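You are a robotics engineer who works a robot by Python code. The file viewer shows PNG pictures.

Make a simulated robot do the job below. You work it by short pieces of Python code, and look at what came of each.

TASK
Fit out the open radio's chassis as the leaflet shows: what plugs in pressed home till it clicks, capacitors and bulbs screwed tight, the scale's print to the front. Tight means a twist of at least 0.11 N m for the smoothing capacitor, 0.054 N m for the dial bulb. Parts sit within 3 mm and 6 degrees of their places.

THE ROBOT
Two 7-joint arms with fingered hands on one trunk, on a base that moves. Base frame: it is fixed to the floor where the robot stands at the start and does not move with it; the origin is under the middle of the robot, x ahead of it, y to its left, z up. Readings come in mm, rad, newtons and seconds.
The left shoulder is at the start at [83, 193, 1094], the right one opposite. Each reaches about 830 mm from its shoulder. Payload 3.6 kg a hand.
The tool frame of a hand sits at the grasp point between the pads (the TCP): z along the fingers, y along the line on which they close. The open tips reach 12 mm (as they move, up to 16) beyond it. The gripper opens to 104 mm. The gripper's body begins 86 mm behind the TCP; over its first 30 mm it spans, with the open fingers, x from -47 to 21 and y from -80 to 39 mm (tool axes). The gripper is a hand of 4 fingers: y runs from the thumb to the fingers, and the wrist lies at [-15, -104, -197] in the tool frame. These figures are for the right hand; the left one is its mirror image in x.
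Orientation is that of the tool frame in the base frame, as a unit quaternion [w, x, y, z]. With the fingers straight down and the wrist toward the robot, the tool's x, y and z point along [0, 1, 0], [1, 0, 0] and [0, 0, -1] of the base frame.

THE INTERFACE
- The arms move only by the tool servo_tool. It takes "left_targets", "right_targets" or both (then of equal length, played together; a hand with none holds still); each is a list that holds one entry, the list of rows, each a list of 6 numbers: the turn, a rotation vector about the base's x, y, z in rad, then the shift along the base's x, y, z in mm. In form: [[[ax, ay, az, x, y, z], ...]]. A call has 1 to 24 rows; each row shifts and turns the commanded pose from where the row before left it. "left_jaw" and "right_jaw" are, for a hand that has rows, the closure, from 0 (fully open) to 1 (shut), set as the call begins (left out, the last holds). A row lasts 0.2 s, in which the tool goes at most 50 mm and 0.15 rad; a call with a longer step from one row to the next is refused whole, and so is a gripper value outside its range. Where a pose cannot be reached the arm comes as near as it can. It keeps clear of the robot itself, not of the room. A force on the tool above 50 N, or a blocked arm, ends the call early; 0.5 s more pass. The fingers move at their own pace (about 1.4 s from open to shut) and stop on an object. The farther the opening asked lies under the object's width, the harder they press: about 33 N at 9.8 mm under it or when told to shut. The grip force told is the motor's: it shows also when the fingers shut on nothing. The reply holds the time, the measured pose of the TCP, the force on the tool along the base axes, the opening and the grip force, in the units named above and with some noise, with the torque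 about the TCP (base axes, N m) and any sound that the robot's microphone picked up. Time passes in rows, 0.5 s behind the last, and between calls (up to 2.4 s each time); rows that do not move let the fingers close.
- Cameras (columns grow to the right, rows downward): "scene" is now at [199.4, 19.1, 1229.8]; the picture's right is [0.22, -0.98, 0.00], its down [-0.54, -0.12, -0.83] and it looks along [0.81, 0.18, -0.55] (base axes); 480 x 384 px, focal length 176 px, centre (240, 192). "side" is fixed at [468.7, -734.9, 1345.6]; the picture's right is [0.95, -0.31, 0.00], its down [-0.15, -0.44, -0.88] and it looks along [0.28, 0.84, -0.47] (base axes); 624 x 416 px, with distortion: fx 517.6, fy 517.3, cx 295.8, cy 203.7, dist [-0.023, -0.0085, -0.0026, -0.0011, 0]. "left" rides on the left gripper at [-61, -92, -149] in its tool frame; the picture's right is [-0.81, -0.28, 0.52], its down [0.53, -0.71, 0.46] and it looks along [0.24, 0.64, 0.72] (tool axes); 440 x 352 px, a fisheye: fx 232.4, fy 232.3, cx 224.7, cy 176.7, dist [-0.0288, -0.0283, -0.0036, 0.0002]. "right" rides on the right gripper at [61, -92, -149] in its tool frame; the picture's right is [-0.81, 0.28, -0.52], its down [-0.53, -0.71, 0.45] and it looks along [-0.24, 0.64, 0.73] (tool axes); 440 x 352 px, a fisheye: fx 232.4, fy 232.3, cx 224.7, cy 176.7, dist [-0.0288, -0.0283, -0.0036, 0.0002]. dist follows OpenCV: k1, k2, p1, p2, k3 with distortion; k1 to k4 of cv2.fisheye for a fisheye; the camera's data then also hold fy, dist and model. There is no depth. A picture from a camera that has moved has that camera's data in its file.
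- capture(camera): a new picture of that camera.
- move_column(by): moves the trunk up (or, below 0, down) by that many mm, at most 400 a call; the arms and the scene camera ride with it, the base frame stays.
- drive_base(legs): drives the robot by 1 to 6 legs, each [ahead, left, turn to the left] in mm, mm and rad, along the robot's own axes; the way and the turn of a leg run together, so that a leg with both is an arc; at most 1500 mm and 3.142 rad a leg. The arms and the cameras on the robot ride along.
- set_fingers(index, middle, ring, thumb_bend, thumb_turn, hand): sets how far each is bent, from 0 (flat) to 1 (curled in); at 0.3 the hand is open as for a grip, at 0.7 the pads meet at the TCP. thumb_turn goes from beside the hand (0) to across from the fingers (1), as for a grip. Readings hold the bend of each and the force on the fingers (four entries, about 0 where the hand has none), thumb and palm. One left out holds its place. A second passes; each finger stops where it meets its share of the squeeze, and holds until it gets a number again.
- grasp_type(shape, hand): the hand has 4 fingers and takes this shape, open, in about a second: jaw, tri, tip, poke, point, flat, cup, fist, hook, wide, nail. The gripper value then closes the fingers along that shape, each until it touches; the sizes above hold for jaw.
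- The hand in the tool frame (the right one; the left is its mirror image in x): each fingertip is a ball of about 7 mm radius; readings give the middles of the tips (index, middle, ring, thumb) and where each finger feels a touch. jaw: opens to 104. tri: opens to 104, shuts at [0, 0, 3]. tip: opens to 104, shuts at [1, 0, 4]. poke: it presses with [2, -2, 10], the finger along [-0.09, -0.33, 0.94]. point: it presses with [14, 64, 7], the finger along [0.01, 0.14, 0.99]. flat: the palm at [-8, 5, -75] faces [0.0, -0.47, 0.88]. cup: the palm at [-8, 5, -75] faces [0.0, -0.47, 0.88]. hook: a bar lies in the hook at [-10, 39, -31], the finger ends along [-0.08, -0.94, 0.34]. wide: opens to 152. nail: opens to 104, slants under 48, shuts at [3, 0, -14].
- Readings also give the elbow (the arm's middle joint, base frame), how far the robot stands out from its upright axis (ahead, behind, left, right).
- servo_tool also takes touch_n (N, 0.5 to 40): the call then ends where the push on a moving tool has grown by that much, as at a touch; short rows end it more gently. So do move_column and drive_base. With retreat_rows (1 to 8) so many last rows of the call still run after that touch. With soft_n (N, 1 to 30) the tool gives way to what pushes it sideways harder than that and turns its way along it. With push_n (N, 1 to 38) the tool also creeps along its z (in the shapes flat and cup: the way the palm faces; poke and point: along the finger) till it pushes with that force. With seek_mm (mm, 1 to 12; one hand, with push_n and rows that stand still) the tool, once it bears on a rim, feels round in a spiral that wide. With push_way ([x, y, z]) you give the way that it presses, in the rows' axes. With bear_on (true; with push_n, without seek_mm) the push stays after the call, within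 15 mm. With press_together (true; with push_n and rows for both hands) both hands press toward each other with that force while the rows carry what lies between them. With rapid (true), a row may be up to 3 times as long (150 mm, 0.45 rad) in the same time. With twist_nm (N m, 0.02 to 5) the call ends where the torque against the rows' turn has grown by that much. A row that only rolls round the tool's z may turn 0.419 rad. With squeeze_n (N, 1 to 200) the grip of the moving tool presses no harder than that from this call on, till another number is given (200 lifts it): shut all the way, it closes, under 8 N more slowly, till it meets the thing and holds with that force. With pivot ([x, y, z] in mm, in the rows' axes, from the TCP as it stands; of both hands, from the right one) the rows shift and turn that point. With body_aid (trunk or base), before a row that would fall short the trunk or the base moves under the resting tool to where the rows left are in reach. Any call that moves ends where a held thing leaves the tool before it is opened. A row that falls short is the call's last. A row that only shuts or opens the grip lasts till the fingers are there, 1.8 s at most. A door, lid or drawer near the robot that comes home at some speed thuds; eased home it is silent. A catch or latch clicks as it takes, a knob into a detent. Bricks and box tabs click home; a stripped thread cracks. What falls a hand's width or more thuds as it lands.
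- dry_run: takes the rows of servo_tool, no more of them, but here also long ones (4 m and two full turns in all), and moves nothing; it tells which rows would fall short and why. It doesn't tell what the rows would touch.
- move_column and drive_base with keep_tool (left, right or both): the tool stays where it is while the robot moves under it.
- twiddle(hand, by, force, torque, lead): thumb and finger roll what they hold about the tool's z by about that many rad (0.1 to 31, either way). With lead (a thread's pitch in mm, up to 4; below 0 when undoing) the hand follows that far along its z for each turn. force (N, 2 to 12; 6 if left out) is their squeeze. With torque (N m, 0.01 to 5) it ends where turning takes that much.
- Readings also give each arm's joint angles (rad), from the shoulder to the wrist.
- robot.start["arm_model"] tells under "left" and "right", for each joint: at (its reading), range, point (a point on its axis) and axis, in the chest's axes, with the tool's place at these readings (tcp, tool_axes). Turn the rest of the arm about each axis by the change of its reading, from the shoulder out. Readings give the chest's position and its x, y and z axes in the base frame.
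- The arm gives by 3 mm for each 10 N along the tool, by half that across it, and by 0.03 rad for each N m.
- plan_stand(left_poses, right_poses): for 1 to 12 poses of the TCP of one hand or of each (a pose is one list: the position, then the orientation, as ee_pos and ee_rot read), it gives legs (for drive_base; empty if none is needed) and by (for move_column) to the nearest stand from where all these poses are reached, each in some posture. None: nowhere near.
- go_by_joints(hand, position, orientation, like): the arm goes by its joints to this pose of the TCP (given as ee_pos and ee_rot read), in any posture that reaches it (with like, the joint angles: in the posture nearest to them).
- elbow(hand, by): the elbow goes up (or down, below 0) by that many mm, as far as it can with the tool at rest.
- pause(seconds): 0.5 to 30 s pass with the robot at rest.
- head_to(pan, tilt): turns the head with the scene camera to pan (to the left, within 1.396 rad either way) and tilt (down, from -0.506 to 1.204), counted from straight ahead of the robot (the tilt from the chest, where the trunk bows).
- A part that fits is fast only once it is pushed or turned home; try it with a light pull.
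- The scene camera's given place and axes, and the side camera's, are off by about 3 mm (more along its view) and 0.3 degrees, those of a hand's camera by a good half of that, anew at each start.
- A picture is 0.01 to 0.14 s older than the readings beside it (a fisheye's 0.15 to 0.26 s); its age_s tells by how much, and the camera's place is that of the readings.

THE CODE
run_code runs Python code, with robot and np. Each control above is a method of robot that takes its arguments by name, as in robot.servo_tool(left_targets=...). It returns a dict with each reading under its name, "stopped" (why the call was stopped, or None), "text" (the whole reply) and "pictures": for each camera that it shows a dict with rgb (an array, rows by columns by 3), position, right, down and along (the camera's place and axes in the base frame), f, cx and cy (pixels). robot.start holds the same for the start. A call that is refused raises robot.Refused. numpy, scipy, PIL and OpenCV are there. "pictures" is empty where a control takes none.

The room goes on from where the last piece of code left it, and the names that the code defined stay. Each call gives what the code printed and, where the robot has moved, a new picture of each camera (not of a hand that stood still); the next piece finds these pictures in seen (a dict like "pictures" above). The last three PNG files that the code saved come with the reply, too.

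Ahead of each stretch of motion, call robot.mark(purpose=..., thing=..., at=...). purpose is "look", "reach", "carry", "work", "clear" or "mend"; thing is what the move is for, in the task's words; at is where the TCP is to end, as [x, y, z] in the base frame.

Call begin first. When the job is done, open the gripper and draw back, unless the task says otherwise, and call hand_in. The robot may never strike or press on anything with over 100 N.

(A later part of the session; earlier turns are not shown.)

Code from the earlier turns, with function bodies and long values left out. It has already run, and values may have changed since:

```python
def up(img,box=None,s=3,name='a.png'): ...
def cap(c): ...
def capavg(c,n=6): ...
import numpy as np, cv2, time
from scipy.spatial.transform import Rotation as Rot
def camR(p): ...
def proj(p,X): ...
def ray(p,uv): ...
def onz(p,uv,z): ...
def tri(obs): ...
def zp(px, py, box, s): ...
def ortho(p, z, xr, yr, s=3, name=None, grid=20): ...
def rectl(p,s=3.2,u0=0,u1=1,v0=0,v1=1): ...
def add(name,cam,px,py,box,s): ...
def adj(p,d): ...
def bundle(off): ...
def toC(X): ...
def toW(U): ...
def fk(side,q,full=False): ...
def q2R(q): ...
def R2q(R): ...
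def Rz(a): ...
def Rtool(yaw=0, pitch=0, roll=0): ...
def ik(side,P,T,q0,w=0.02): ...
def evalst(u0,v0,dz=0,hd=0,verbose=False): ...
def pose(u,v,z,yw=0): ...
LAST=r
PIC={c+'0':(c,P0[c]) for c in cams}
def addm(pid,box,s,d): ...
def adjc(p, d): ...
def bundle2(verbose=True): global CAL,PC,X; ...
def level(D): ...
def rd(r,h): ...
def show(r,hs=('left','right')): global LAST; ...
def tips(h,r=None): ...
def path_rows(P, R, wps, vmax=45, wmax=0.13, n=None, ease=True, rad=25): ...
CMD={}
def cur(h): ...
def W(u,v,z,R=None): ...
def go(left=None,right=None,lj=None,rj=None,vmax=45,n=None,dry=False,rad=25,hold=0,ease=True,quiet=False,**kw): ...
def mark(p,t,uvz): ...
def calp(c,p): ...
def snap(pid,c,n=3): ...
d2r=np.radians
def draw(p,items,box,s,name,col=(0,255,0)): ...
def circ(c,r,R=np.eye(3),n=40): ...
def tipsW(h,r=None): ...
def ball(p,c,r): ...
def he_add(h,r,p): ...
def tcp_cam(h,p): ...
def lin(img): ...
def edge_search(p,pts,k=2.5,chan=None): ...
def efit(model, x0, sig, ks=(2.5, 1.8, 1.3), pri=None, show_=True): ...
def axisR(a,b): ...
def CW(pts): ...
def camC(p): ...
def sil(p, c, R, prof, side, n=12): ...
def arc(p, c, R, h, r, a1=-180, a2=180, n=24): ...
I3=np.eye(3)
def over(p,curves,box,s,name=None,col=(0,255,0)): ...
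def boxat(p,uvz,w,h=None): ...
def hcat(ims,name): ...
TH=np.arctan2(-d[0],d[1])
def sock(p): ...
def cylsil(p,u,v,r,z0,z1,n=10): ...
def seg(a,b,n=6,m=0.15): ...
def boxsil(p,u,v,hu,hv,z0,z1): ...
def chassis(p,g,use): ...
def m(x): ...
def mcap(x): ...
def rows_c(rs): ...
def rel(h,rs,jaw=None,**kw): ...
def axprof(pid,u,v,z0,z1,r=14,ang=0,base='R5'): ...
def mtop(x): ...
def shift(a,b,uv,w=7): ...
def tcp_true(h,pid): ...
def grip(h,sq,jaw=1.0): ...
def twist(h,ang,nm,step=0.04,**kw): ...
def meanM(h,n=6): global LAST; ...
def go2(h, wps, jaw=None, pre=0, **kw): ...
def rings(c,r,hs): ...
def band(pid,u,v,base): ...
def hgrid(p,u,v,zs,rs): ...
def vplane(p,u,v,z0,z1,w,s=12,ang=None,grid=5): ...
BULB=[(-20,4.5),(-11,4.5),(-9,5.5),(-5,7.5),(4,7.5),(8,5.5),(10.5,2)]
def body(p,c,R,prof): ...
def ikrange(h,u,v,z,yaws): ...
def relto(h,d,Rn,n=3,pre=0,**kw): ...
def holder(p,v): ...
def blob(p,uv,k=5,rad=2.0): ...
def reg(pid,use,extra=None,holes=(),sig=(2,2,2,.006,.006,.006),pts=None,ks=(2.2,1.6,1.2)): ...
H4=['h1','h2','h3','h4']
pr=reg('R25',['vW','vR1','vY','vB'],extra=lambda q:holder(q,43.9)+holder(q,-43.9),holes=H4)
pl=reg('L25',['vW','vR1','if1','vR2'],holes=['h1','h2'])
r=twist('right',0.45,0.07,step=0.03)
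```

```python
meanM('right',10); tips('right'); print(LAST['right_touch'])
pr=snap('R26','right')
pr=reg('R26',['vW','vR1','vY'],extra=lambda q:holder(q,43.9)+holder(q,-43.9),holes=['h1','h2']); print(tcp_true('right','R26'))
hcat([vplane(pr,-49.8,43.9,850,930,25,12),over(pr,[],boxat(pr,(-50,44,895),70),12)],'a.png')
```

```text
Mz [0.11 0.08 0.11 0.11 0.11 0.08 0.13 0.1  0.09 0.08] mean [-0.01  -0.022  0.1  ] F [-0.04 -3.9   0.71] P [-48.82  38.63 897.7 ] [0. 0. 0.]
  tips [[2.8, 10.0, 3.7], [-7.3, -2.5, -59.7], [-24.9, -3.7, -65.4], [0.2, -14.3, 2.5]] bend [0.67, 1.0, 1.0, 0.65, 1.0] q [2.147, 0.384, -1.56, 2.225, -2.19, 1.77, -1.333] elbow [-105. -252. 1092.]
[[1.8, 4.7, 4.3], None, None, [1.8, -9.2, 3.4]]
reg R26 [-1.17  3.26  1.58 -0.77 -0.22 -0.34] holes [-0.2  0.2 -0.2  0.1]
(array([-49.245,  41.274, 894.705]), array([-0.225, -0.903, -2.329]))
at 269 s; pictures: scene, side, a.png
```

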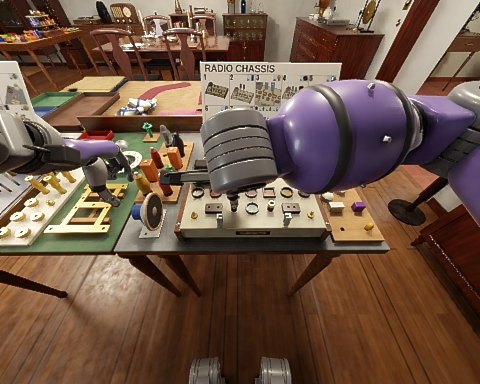

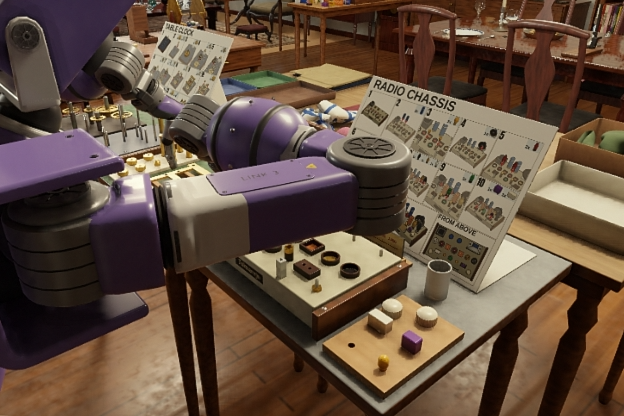

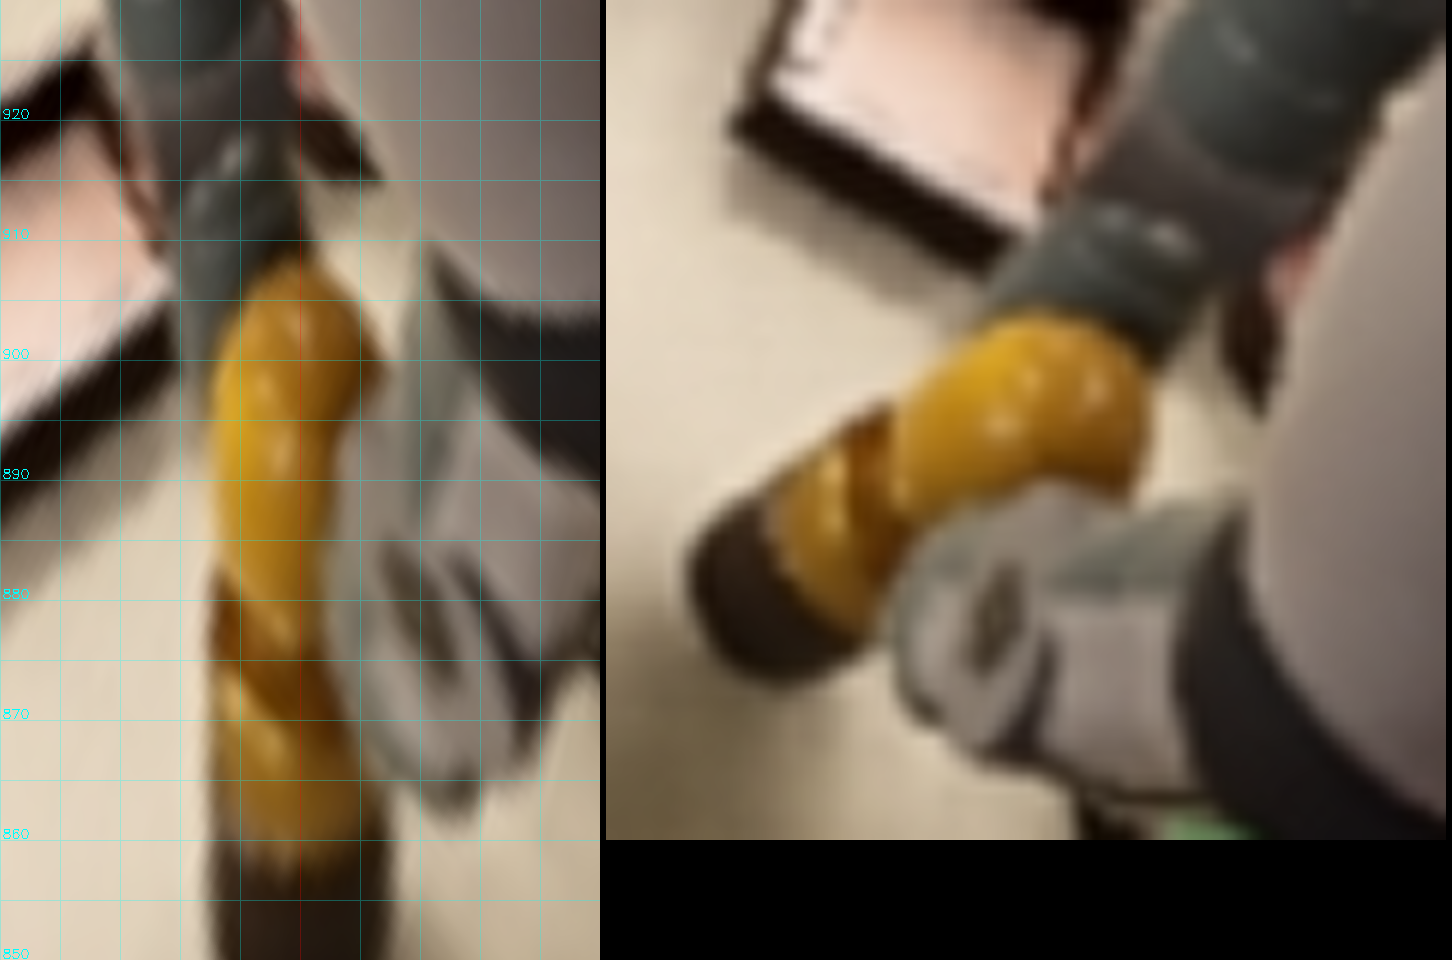

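```python
wp=[W(-49,40,935),W(-78,-270,930,Rtool(d2r(25))),W(-80.6,-286.3,852)]
go2('right',wp,dry=True)
mark('reach','dial bulb',(-80.6,-286.3,852))
r=go2('right',wp,jaw=0.72,pre=2,vmax=38,rad=20,hold=1); tips('right')
pr=snap('R27','right'); he_add('right',r,PIC['R27'][1])
pr=reg('R27',['vB','vY'],holes=['h3','h4']); print(tcp_true('right','R27'))
hcat([over(pr,body(pr,(-80.6,-286.5,826),I3,BULB[3:6]),boxat(pr,(-80.6,-286.5,835),60),12),vplane(pr,-80.6,-286.5,795,855,20,12)],'a.png')
```

```text
12 rows; ['every row is in reach', 'right fingertips at the last pose, as now bent (base frame): [[750.0, -267.0, 847.0], [749.0, -283.0, 910.0], [760.0, -296.0, 917.0], [735.0, -286.0, 848.0]]']
t 273.9 stopped: None right joints allow a turn about the tool's z of: [5.934, 0.0]
  r uvz [ -81.  -283.4  851.4] rot [ 0.1  0.2 24.8] F [ 0.6  0.5 -0.4] M [-0.006  0.013  0.02 ] w 29.0 g 0.0 ff [0.1, 0.0, 0.0, 0.1, 0.1, 0.1]
  tips [[-0.3, 21.3, 3.5], [-9.0, -3.9, -47.1], [-25.0, -6.8, -56.0], [-0.3, -22.2, 2.7]] bend [0.57, 0.93, 0.95, 0.58, 1.0] q [1.934, 1.712, -1.525, 2.295, -1.787, 0.791, -2.927] elbow [-425. -475. 1093.]
reg R27 [-0.38 -0.12  0.69  0.09  0.28  0.06] holes [-0.1 -0.1  0.3  0.1]
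(array([ -80.883, -282.462,  849.41 ]), array([ 0.304,  0.44 , 24.853]))
at 274 s; pictures: scene, right, side, a.png
```

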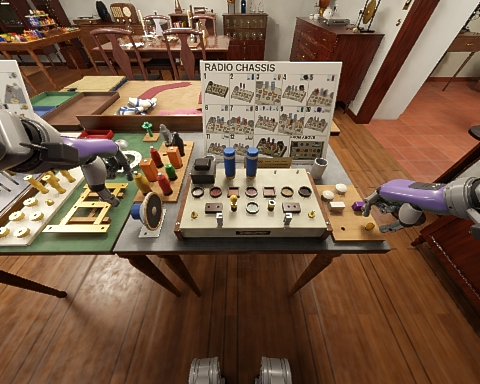

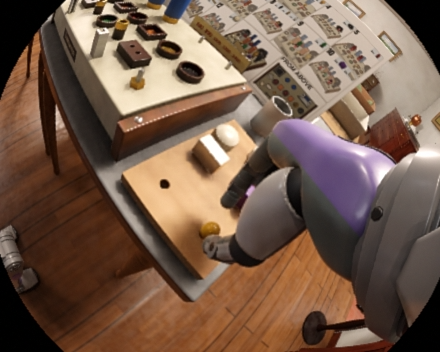

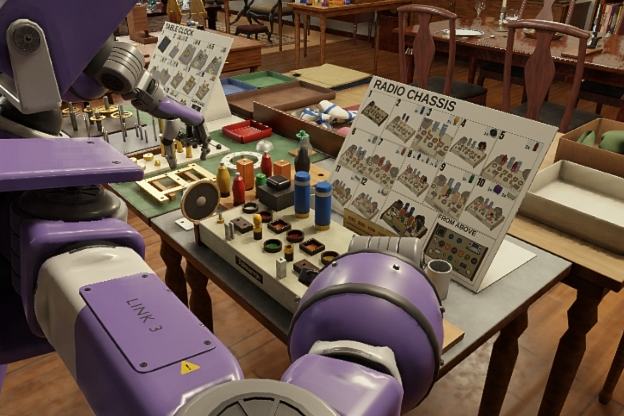

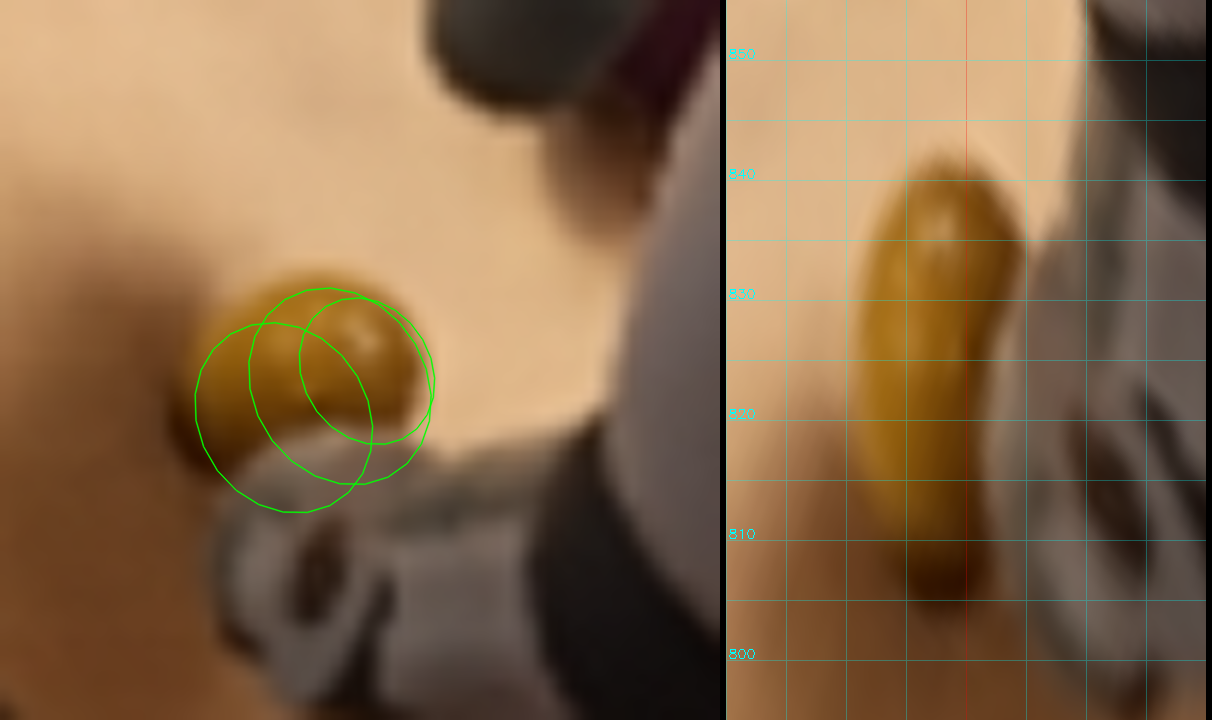

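```python
mark('reach','dial bulb',(-80.3,-285.8,831))
r=rel('right',[(.3,-1.2,-7),(.4,-1.1,-9),(0,0,-4.5)])
r=grip('right',9)
pr=snap('R28','right')
hcat([over(PC['R18'],[],(190,190,250,250),12),over(pr,[],(190,190,250,250),12)],'a.png')
```

```text
t 274.7 stopped: None right joints allow a turn about the tool's z of: [6.109, 0.0]
  r uvz [ -78.9 -286.   829.2] rot [ 0.1  0.2 24.8] F [-0.3  0.3 -0.7] M [-0.037  0.015 -0.04 ] w 29.0 g 0.0 ff [0.0, 0.0, 0.0, 0.0, 0.0, 0.0]
t 276.2 stopped: None right joints allow a turn about the tool's z of: [6.109, 0.0]
  r uvz [ -79.  -285.8  829.5] rot [ 0.1  0.2 24.8] F [-0.1  0.1 -0.3] M [-0.026 -0.011  0.02 ] w 9.0 g 9.0 ff [8.8, 0.1, 0.1, 0.0, 8.8, 0.0]
  tips [[1.1, 9.8, 4.7], [-8.9, -4.0, -52.1], [-24.6, -6.7, -61.5], [-0.2, -15.1, 3.0]] bend [0.67, 0.96, 0.99, 0.65, 1.0] q [1.892, 1.696, -1.56, 2.276, -1.847, 0.73, -2.909] elbow [-416. -476. 1089.]
  touch [[1.6, 5.1, 4.4], None, None, [-0.8, -8.8, 3.3]] meanF [-0.05  0.28  0.19]
at 276 s; pictures: scene, right, side, a.png
```

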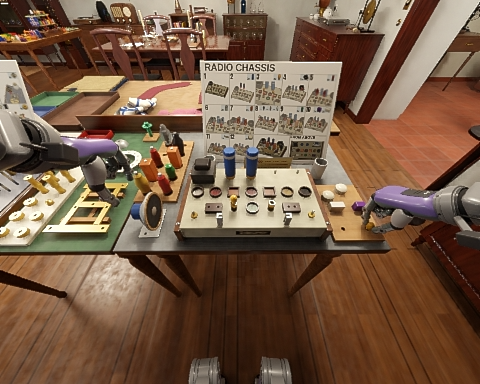

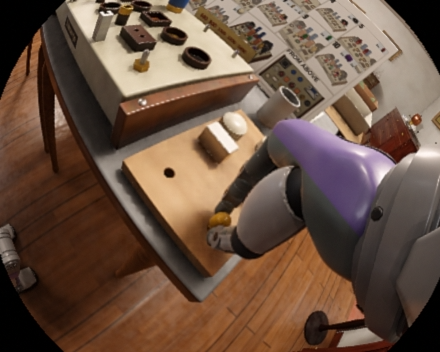

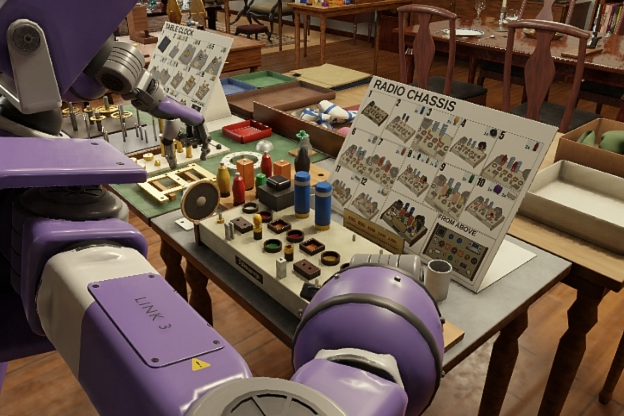

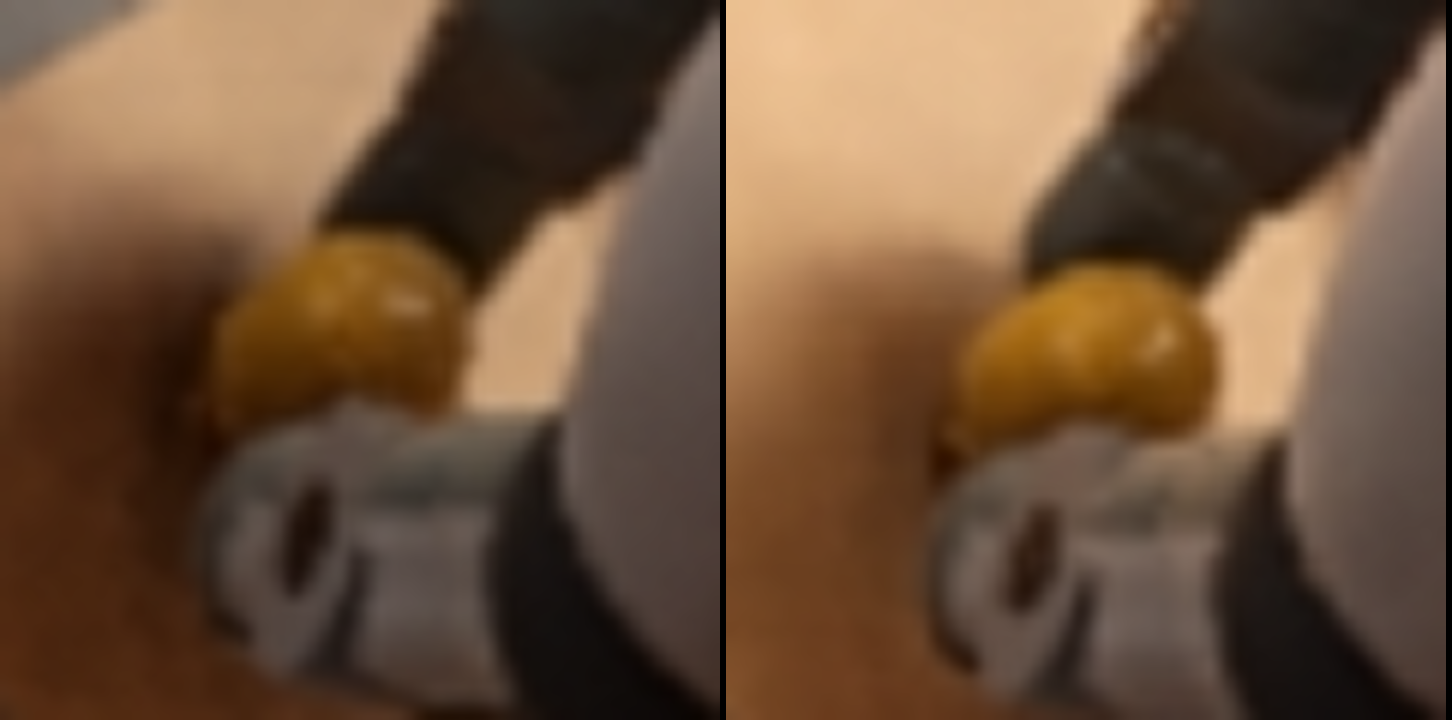

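```python
mark('carry','dial bulb',(-48,-44.5,908))
r=go2('right',[W(-79,-285.8,930),W(-48,-44.5,935),W(-48,-44.5,909)],vmax=36,rad=22,hold=1); tips('right'); print(r['right_touch'])
pr=snap('R29','right'); he_add('right',r,PIC['R29'][1]); ps=snap('S29','scene',5); pd=snap('D29','side')
pr=reg('R29',['vG','vR1','vW','if1','vR2'],extra=lambda q:holder(q,43.9),holes=H4); print(tcp_true('right','R29'))
ps=reg('S29',['vW','vR1','if1','vG'],holes=['h1','h2'],extra=lambda q:holder(q,43.9))
hcat([vplane(p,-49.8,-43.9,850,930,25,10) for p in (pr,ps,pd)],'a.png')
hcat([over(PC['R20'],[],(180,190,250,260),10),over(pr,[],(180,190,250,260),10)],'b.png')
```

```text
t 279.0 stopped: None right joints allow a turn about the tool's z of: [5.585, -0.524]
  r uvz [-48.1 -45.5 908.3] rot [ 0.1  0.2 24.8] F [-0.3 -0.4  0.3] M [-0.009  0.004  0.03 ] w 8.5 g 8.7 ff [8.5, 0.0, 0.0, 0.0, 8.5, 0.0]
  tips [[1.1, 9.8, 4.7], [-8.9, -1.3, -58.7], [-25.5, -4.0, -66.2], [-1.0, -13.3, 3.6]] bend [0.66, 1.0, 1.0, 0.65, 1.0] q [2.049, 0.878, -1.389, 2.384, -2.105, 1.374, -2.053] elbow [-187. -383. 1072.]
[[2.0, 6.1, 3.8], None, None, [-1.0, -9.0, 3.3]]
reg R29 [ 1.74 -1.9  -3.03 -0.08 -0.07  0.05] holes [-0.1 -0.1 -0.2  0.1  0.   0.2 -0.1  0.2]
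(array([-49.008, -44.339, 914.039]), array([ 0.12 ,  0.105, 24.734]))
reg S29 [-0.24 -0.1  -1.23 -0.07 -0.04  0.  ] holes [-0.   0.1 -0.  -0. ]
at 279 s; pictures: scene, right, side, a.png, b.png
```

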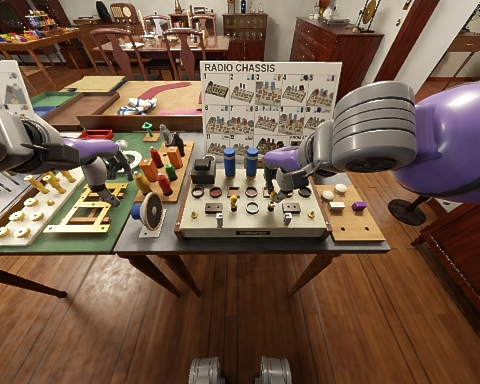

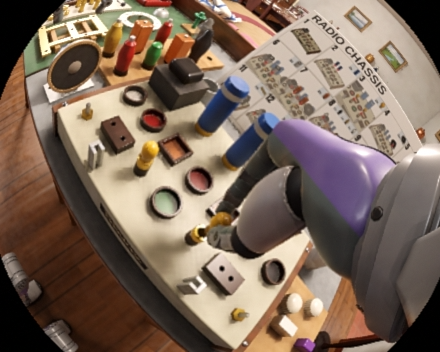

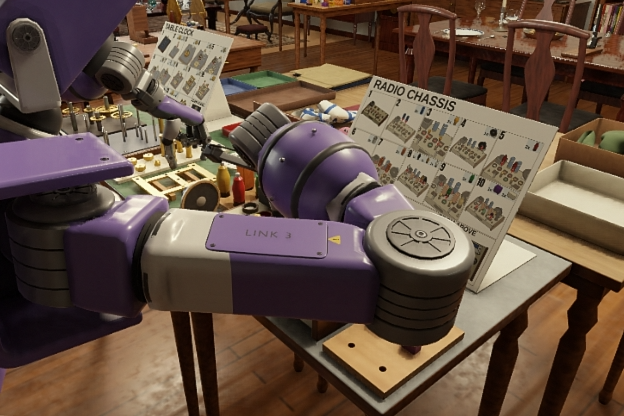

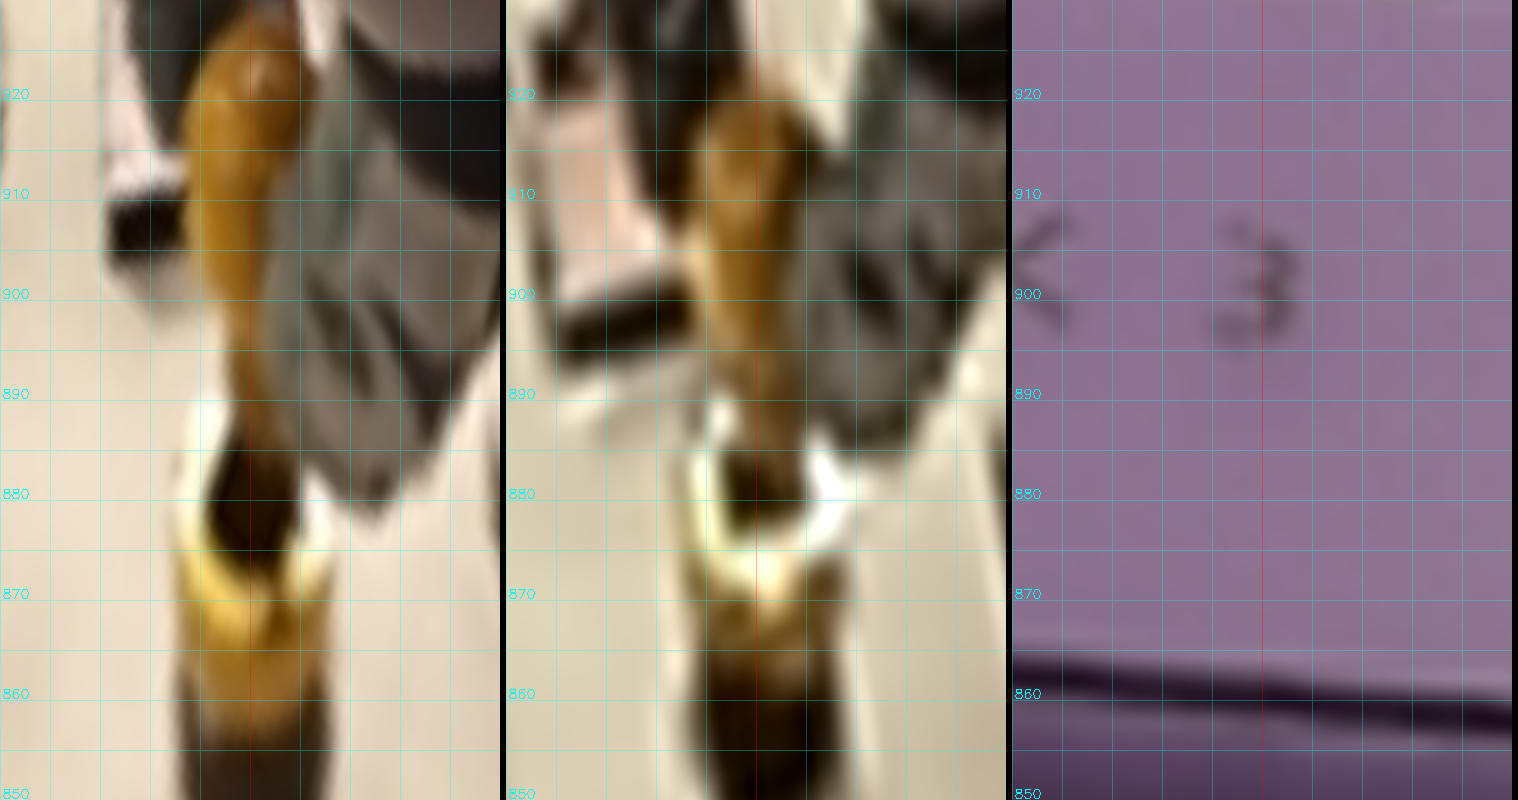

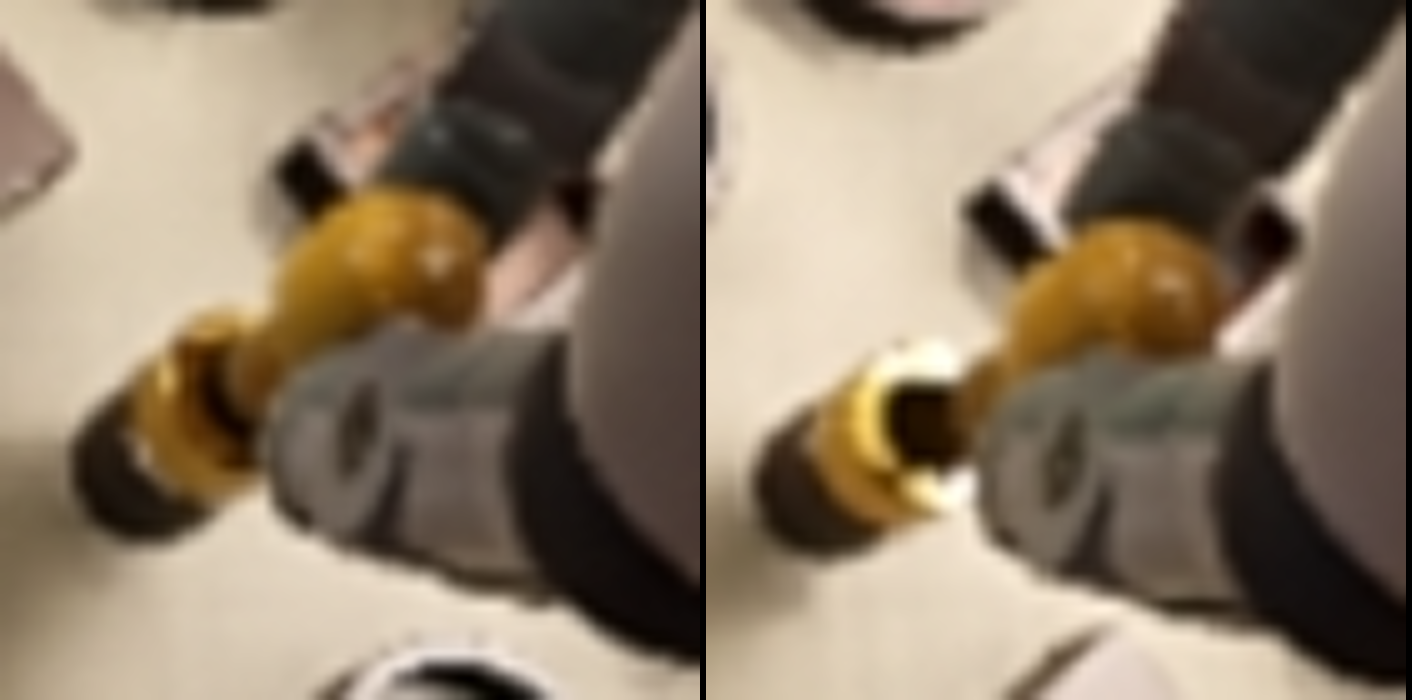

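```python
def rest(hs=('left','right')):
    r=robot.pause(seconds=0.5); show(r,hs); 
    for h in hs: print('   meanF',(Rz(-TH)@r[h+'_mean force']).round(2))
    return r
r=rest(['right'])
pr=snap('R30','right'); ps=snap('S30','scene',5)
pr=reg('R30',['vG','vR1','vW','if1','vR2'],extra=lambda q:holder(q,43.9)+holder(q,-43.9),holes=H4); print(tcp_true('right','R30'))
ps=reg('S30',['vW','vR1','if1','vG'],holes=['h1','h2'],extra=lambda q:holder(q,43.9)+holder(q,-43.9))
hcat([vplane(PC['R20'],-49.8,43.9,850,930,20,12)]+[vplane(p,-49.8,-43.9,850,930,20,12) for p in (pr,ps)],'a.png')
```

```text
t 279.5 stopped: None 
  r uvz [-48.2 -45.4 908.3] rot [ 0.2  0.1 24.8] F [-0.  -0.3 -0.4] M [ 0.028 -0.011  0.01 ] w 8.5 g 8.6 ff [8.5, 0.1, 0.0, 0.0, 8.6, 0.0]
   meanF [0.14 0.16 0.02]
reg R30 [-1.22  0.4   2.02 -0.06 -0.    0.  ] holes [-0.2  0.2 -0.3  0.1  0.   0.3  0.1  0.3]
(array([-48.595, -43.879, 907.744]), array([ 0.214,  0.155, 24.746]))
reg S30 [-0.27  0.17  0.83 -0.07 -0.02 -0.18] holes [-0.   0.2  0.  -0. ]
at 280 s; pictures: scene, side, a.png
```

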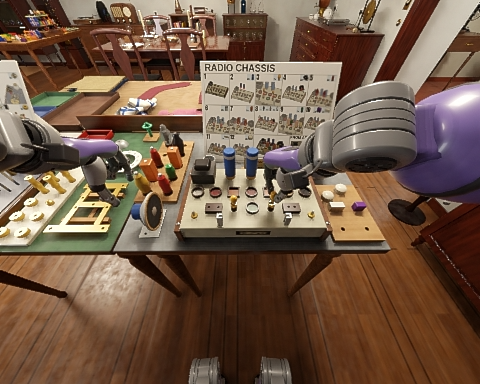

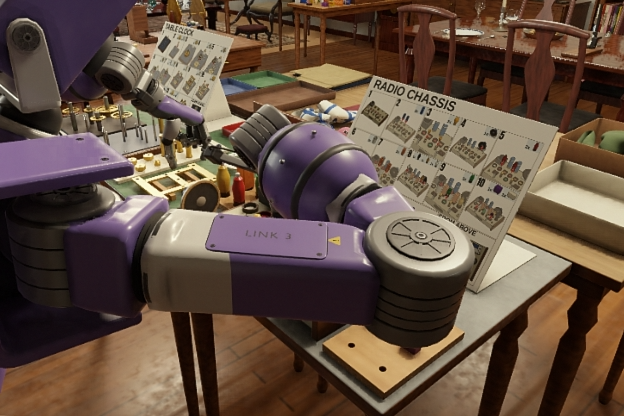

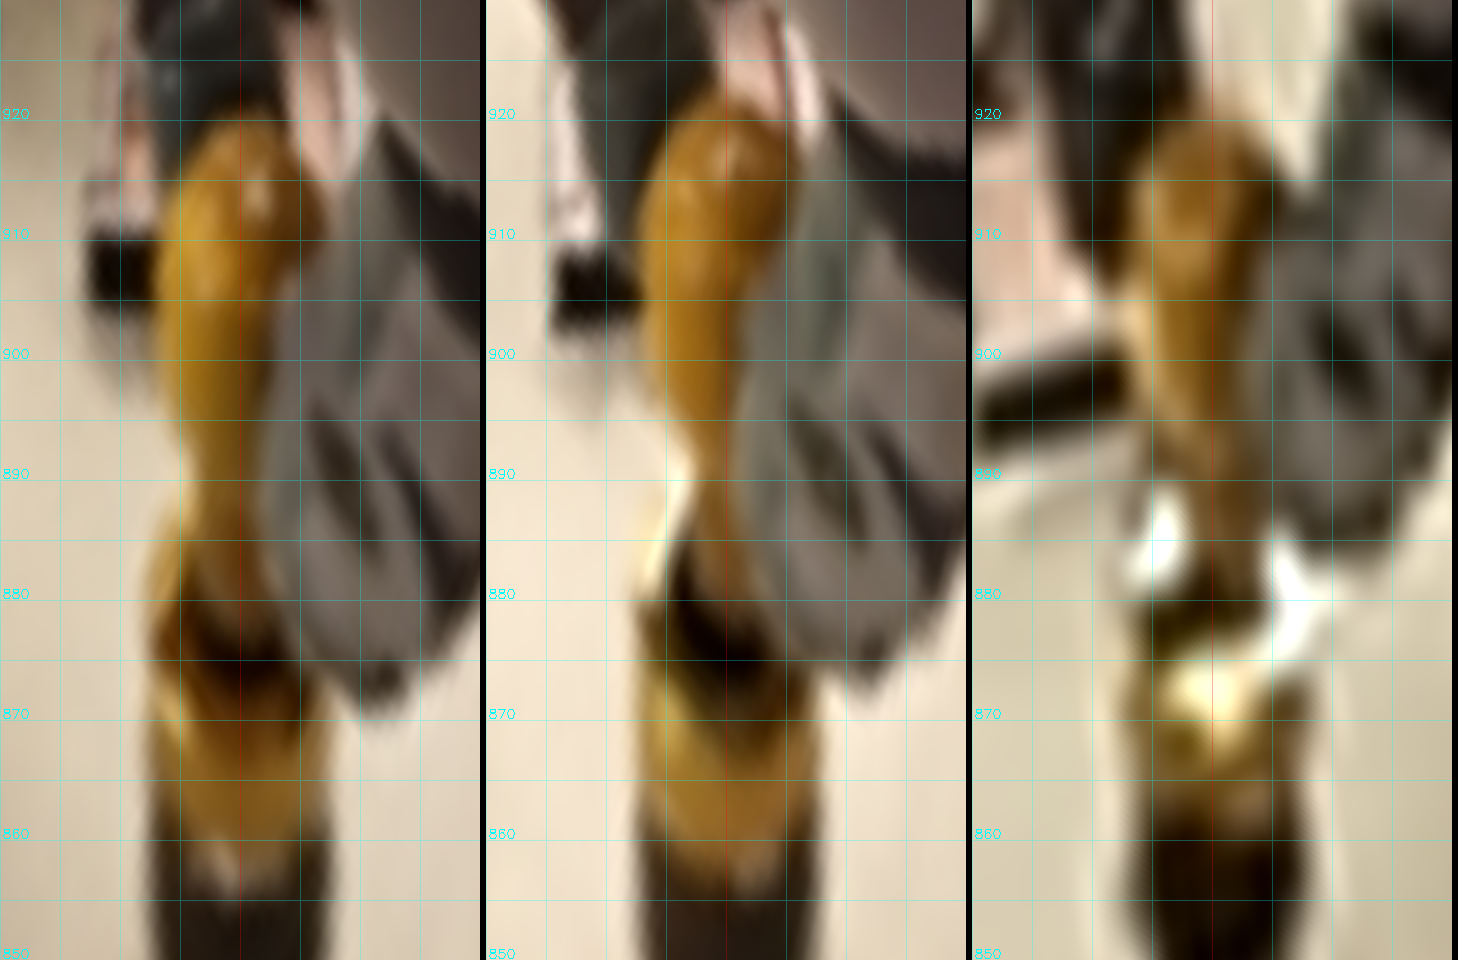

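```python
mark('carry','dial bulb',(-48,-45.6,901))
pv=Rz(TH)@np.array([-1.5,-1.0,-23.5])
r=rel('right',[(.025,0,0,0,.5,-1.0),(.025,0,0,0,.4,-1.0)]+[(0,0,-1.2)]*9,pivot=[float(a) for a in pv],touch_n=2.0); tips('right'); print(r['right_touch'])
r=rest(['right'])
pr=snap('R31','right'); ps=snap('S31','scene',5)
pr=reg('R31',['vG','vR1','vW','if1','vR2'],extra=lambda q:holder(q,43.9)+holder(q,-43.9),holes=H4); print(tcp_true('right','R31'))
hcat([vplane(PC['R21'],-49.8,43.9,850,930,20,12)]+[vplane(p,-49.8,-43.9,850,930,20,12) for p in (pr,ps)],'a.png')
```

```text
t 281.9 stopped: stopped in row 9 (right hand): the force on the tool changed by as much as was asked; the commanded pose now lies on the row's line, as far along as the tool got right joints allow a turn about the tool's z of: [5.411, -0.524] | stopped in row 9 (right hand): the force on the tool changed by as much as was asked; the commanded pose now lies on the row's line, as far along as the tool got
  r uvz [-48.3 -44.1 900.7] rot [ 3.  -0.6 24.7] F [-0.   0.5  0.1] M [ 0.028 -0.011 -0.01 ] w 8.5 g 9.0 ff [8.5, 0.1, 0.1, 0.0, 8.9, 0.0]
  tips [[1.1, 9.8, 4.7], [-8.9, -1.3, -58.7], [-25.5, -4.0, -66.2], [-0.1, -13.9, 2.8]] bend [0.67, 1.0, 1.0, 0.65, 1.0] q [2.004, 0.918, -1.386, 2.395, -2.138, 1.306, -2.049] elbow [-197. -392. 1063.]
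[[1.3, 5.4, 3.6], None, None, [0.5, -9.0, 3.0]]
t 282.4 stopped: None 
  r uvz [-48.3 -44.1 900.7] rot [ 3.  -0.6 24.7] F [-0.3  1.   0.6] M [ 0.004 -0.045  0.02 ] w 8.5 g 8.5 ff [8.6, 0.1, 0.0, 0.1, 8.7, 0.1]
   meanF [-0.15 -0.06  0.41]
reg R31 [-2.01  1.1   1.15 -0.06 -0.03 -0.03] holes [-0.1  0.3 -0.3  0.   0.1  0.3 -0.   0.3]
(array([-49.006, -43.744, 899.83 ]), array([ 3.12 , -0.623, 24.77 ]))
at 282 s; pictures: scene, right, side, a.png
```

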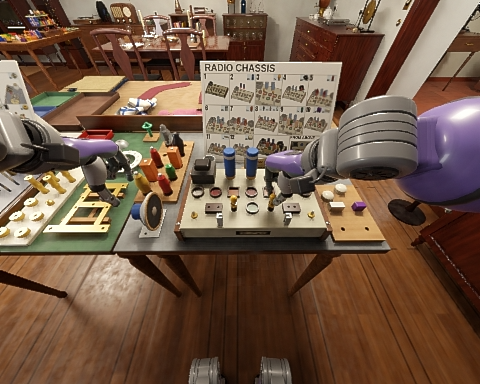

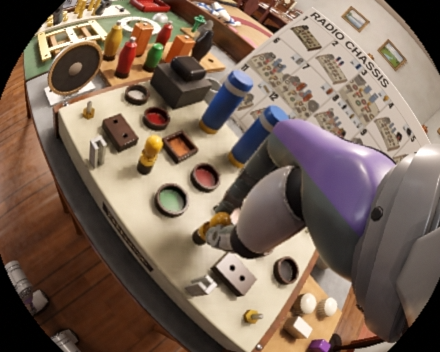

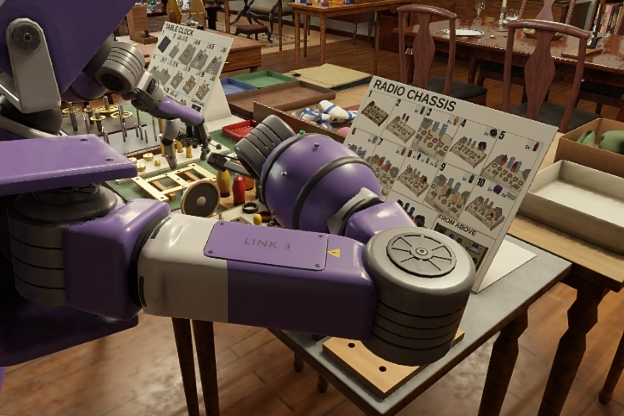

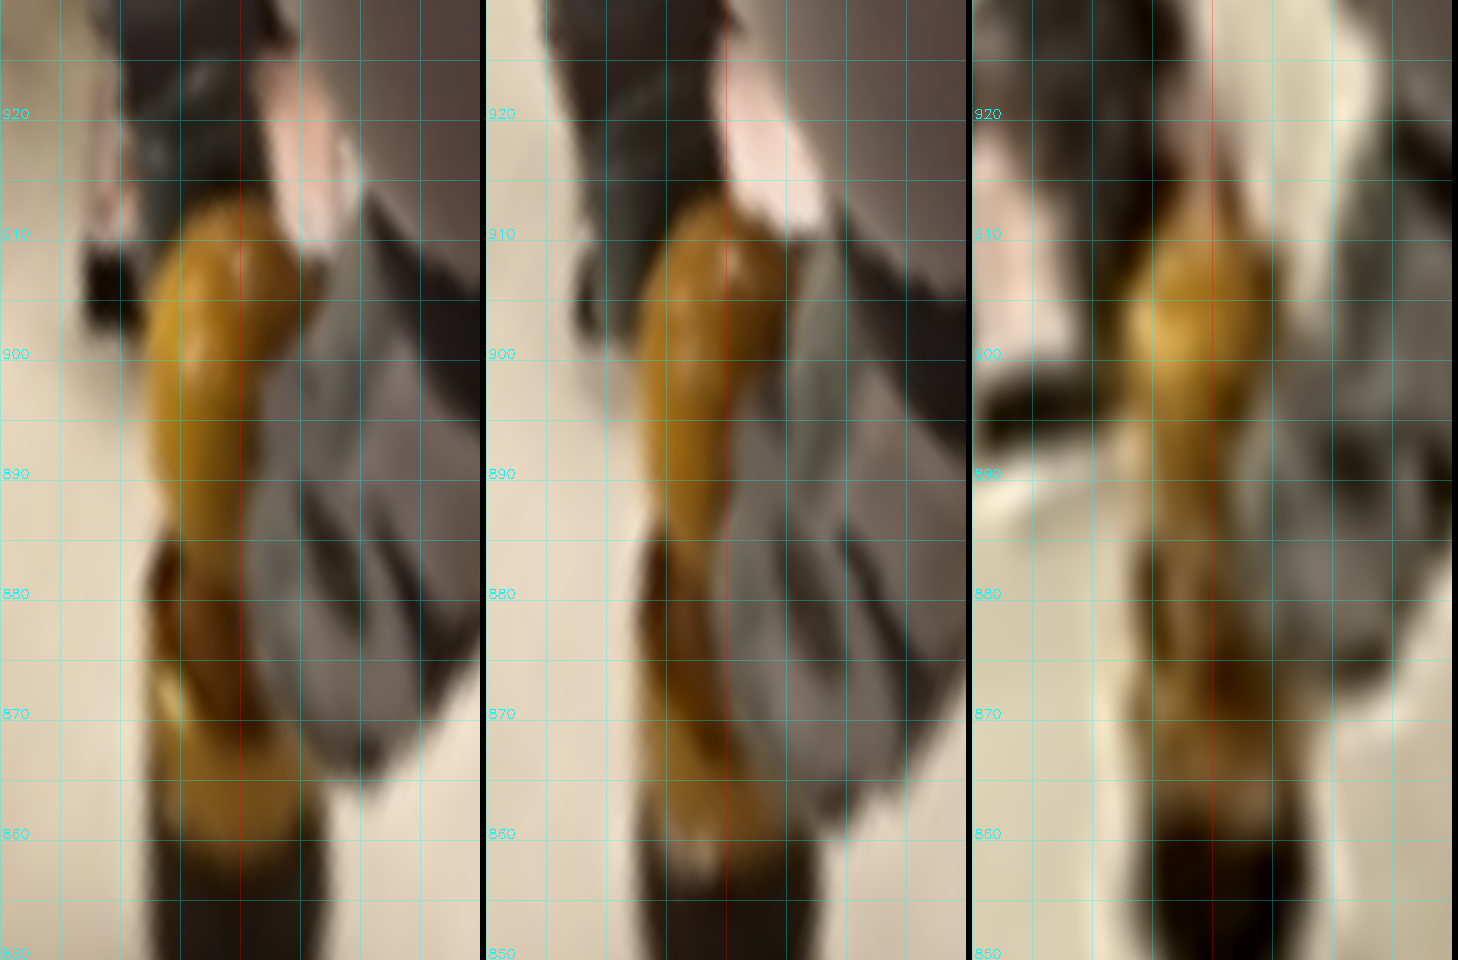

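```python
mark('work','dial bulb',(-48.5,-44,897))
P,R=rd(LAST,'right'); pv=R@np.array([0.8,-1.6,3.3])
rv=Rz(-TH)@Rot.from_matrix(Rtool(d2r(8))@R.T).as_rotvec()
r=rel('right',[tuple(rv/3)+(0,0,0)]*3+[(0,0,0)]*2,push_n=2.5,pivot=[float(a) for a in pv])
tips('right'); print(r['right_touch'])
r=rest(['right'])
pr=snap('R32','right')
pr=reg('R32',['vG','vR1','vW','if1','vR2'],extra=lambda q:holder(q,43.9)+holder(q,-43.9),holes=H4); print(tcp_true('right','R32'))
hcat([vplane(p,-49.8,-43.9,850,930,20,12) for p in (PC['R31'],pr)],'a.png')
```

```text
t 283.6 stopped: None right joints allow a turn about the tool's z of: [5.236, -0.873]
  r uvz [-48.4 -44.4 900.3] rot [-0.1 -0.1  8.1] F [-0.2  0.4  2.2] M [-0.002 -0.032  0.03 ] w 8.6 g 8.9 ff [9.2, 0.0, 0.0, 0.0, 8.8, 0.0]
   meanF [0.57 0.01 2.72]
  tips [[1.1, 9.8, 4.7], [-8.9, -1.3, -58.7], [-25.5, -4.0, -66.2], [-0.1, -13.9, 2.8]] bend [0.67, 1.0, 1.0, 0.65, 1.0] q [2.028, 0.775, -1.407, 2.407, -2.215, 1.609, -1.717] elbow [-163. -360. 1067.]
[[0.4, 6.3, 3.9], None, None, [0.6, -8.9, 2.9]]
t 284.2 stopped: None 
  r uvz [-48.4 -44.4 900.3] rot [-0.1 -0.1  8.1] F [0.4 0.6 2.4] M [-0.009  0.004  0.02 ] w 8.6 g 9.1 ff [9.2, 0.0, 0.1, 0.0, 8.7, 0.1]
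   meanF [0.43 0.72 3.13]
reg R32 [-2.07  1.12  0.6  -0.15 -0.22  0.06] holes [-0.   0.2 -0.1  0.1  0.   0.2 -0.   0.5]
(array([-49.104, -43.678, 899.733]), array([-0.261, -0.385,  8.245]))
at 284 s; pictures: scene, right, side, a.png
```

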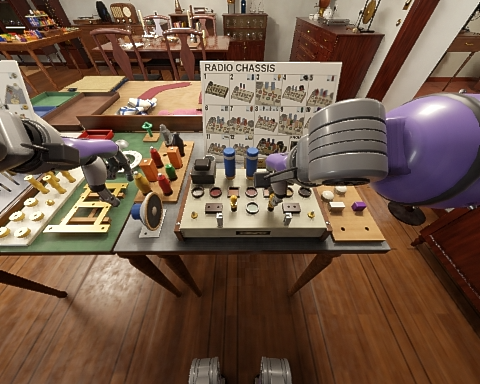

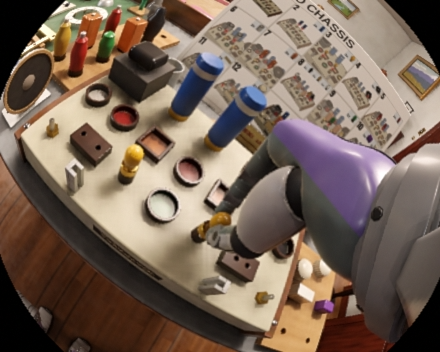

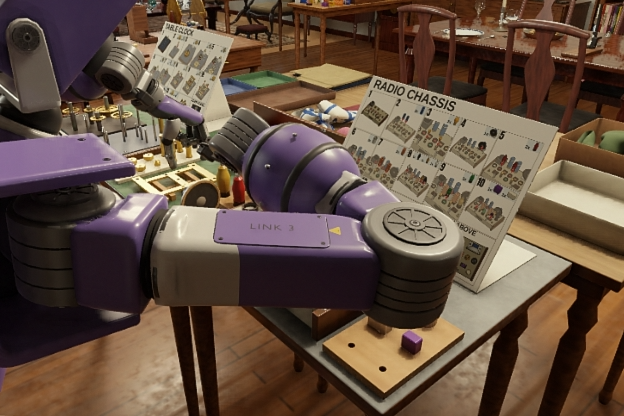

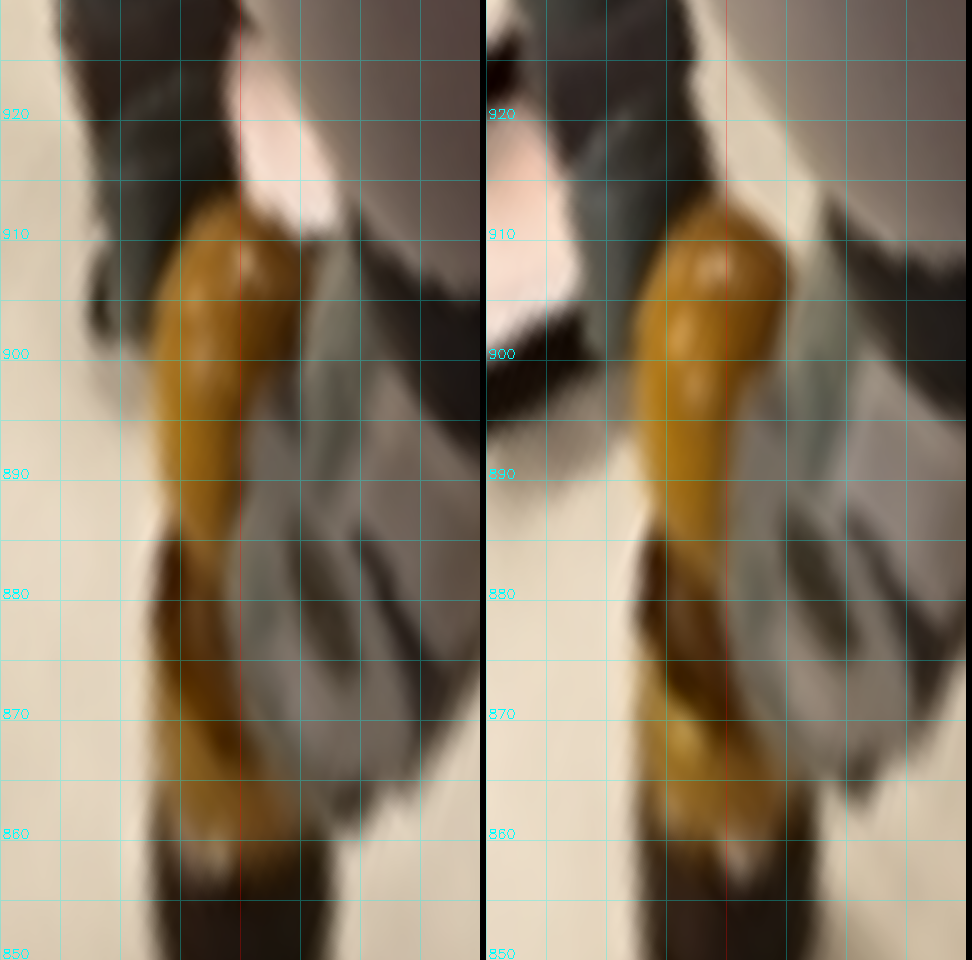

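```python
r=robot.twiddle(hand='right',by=20,force=10,torque=0.045,lead=2.0); CMD.pop('right',None); show(r,['right']); tips('right')
pr=snap('R33','right')
pr=reg('R33',['vG','vR1','vW','if1','vR2'],extra=lambda q:holder(q,43.9)+holder(q,-43.9),holes=H4); print(tcp_true('right','R33'))
hcat([vplane(PC['R25'],-49.8,43.9,850,930,20,12),vplane(pr,-49.8,-43.9,850,930,20,12)],'a.png')
```

```text
t 312.4 stopped: the twist at the wrist rose to the torque asked for fingers rolled: 11.484 | strokes: 14 | stopped: the twist at the wrist rose to the torque asked for
  r uvz [-49.3 -44.8 896.6] rot [-0.2  0.   8.2] F [-0.2 -0.1 -0.1] M [ 0.009 -0.004  0.01 ] w 18.0 g 0.0 ff [0.0, 0.0, 0.1, 0.0, 0.0, 0.0]
  tips [[-0.3, 14.6, 4.1], [-9.7, -3.1, -51.1], [-24.7, -6.6, -59.5], [0.7, -17.9, 3.0]] bend [0.63, 0.95, 0.98, 0.62, 1.0] q [2.019, 0.777, -1.415, 2.409, -2.231, 1.604, -1.716] elbow [-167. -360. 1060.]
reg R33 [-2.89  0.71  0.04 -0.03 -0.17  0.07] holes [-0.2  0.1 -0.1  0.2  3.6  2.5 -0.2  1.2]
(array([-49.589, -44.418, 895.205]), array([-0.315, -0.183,  8.224]))
at 312 s; pictures: scene, right, side, a.png
```

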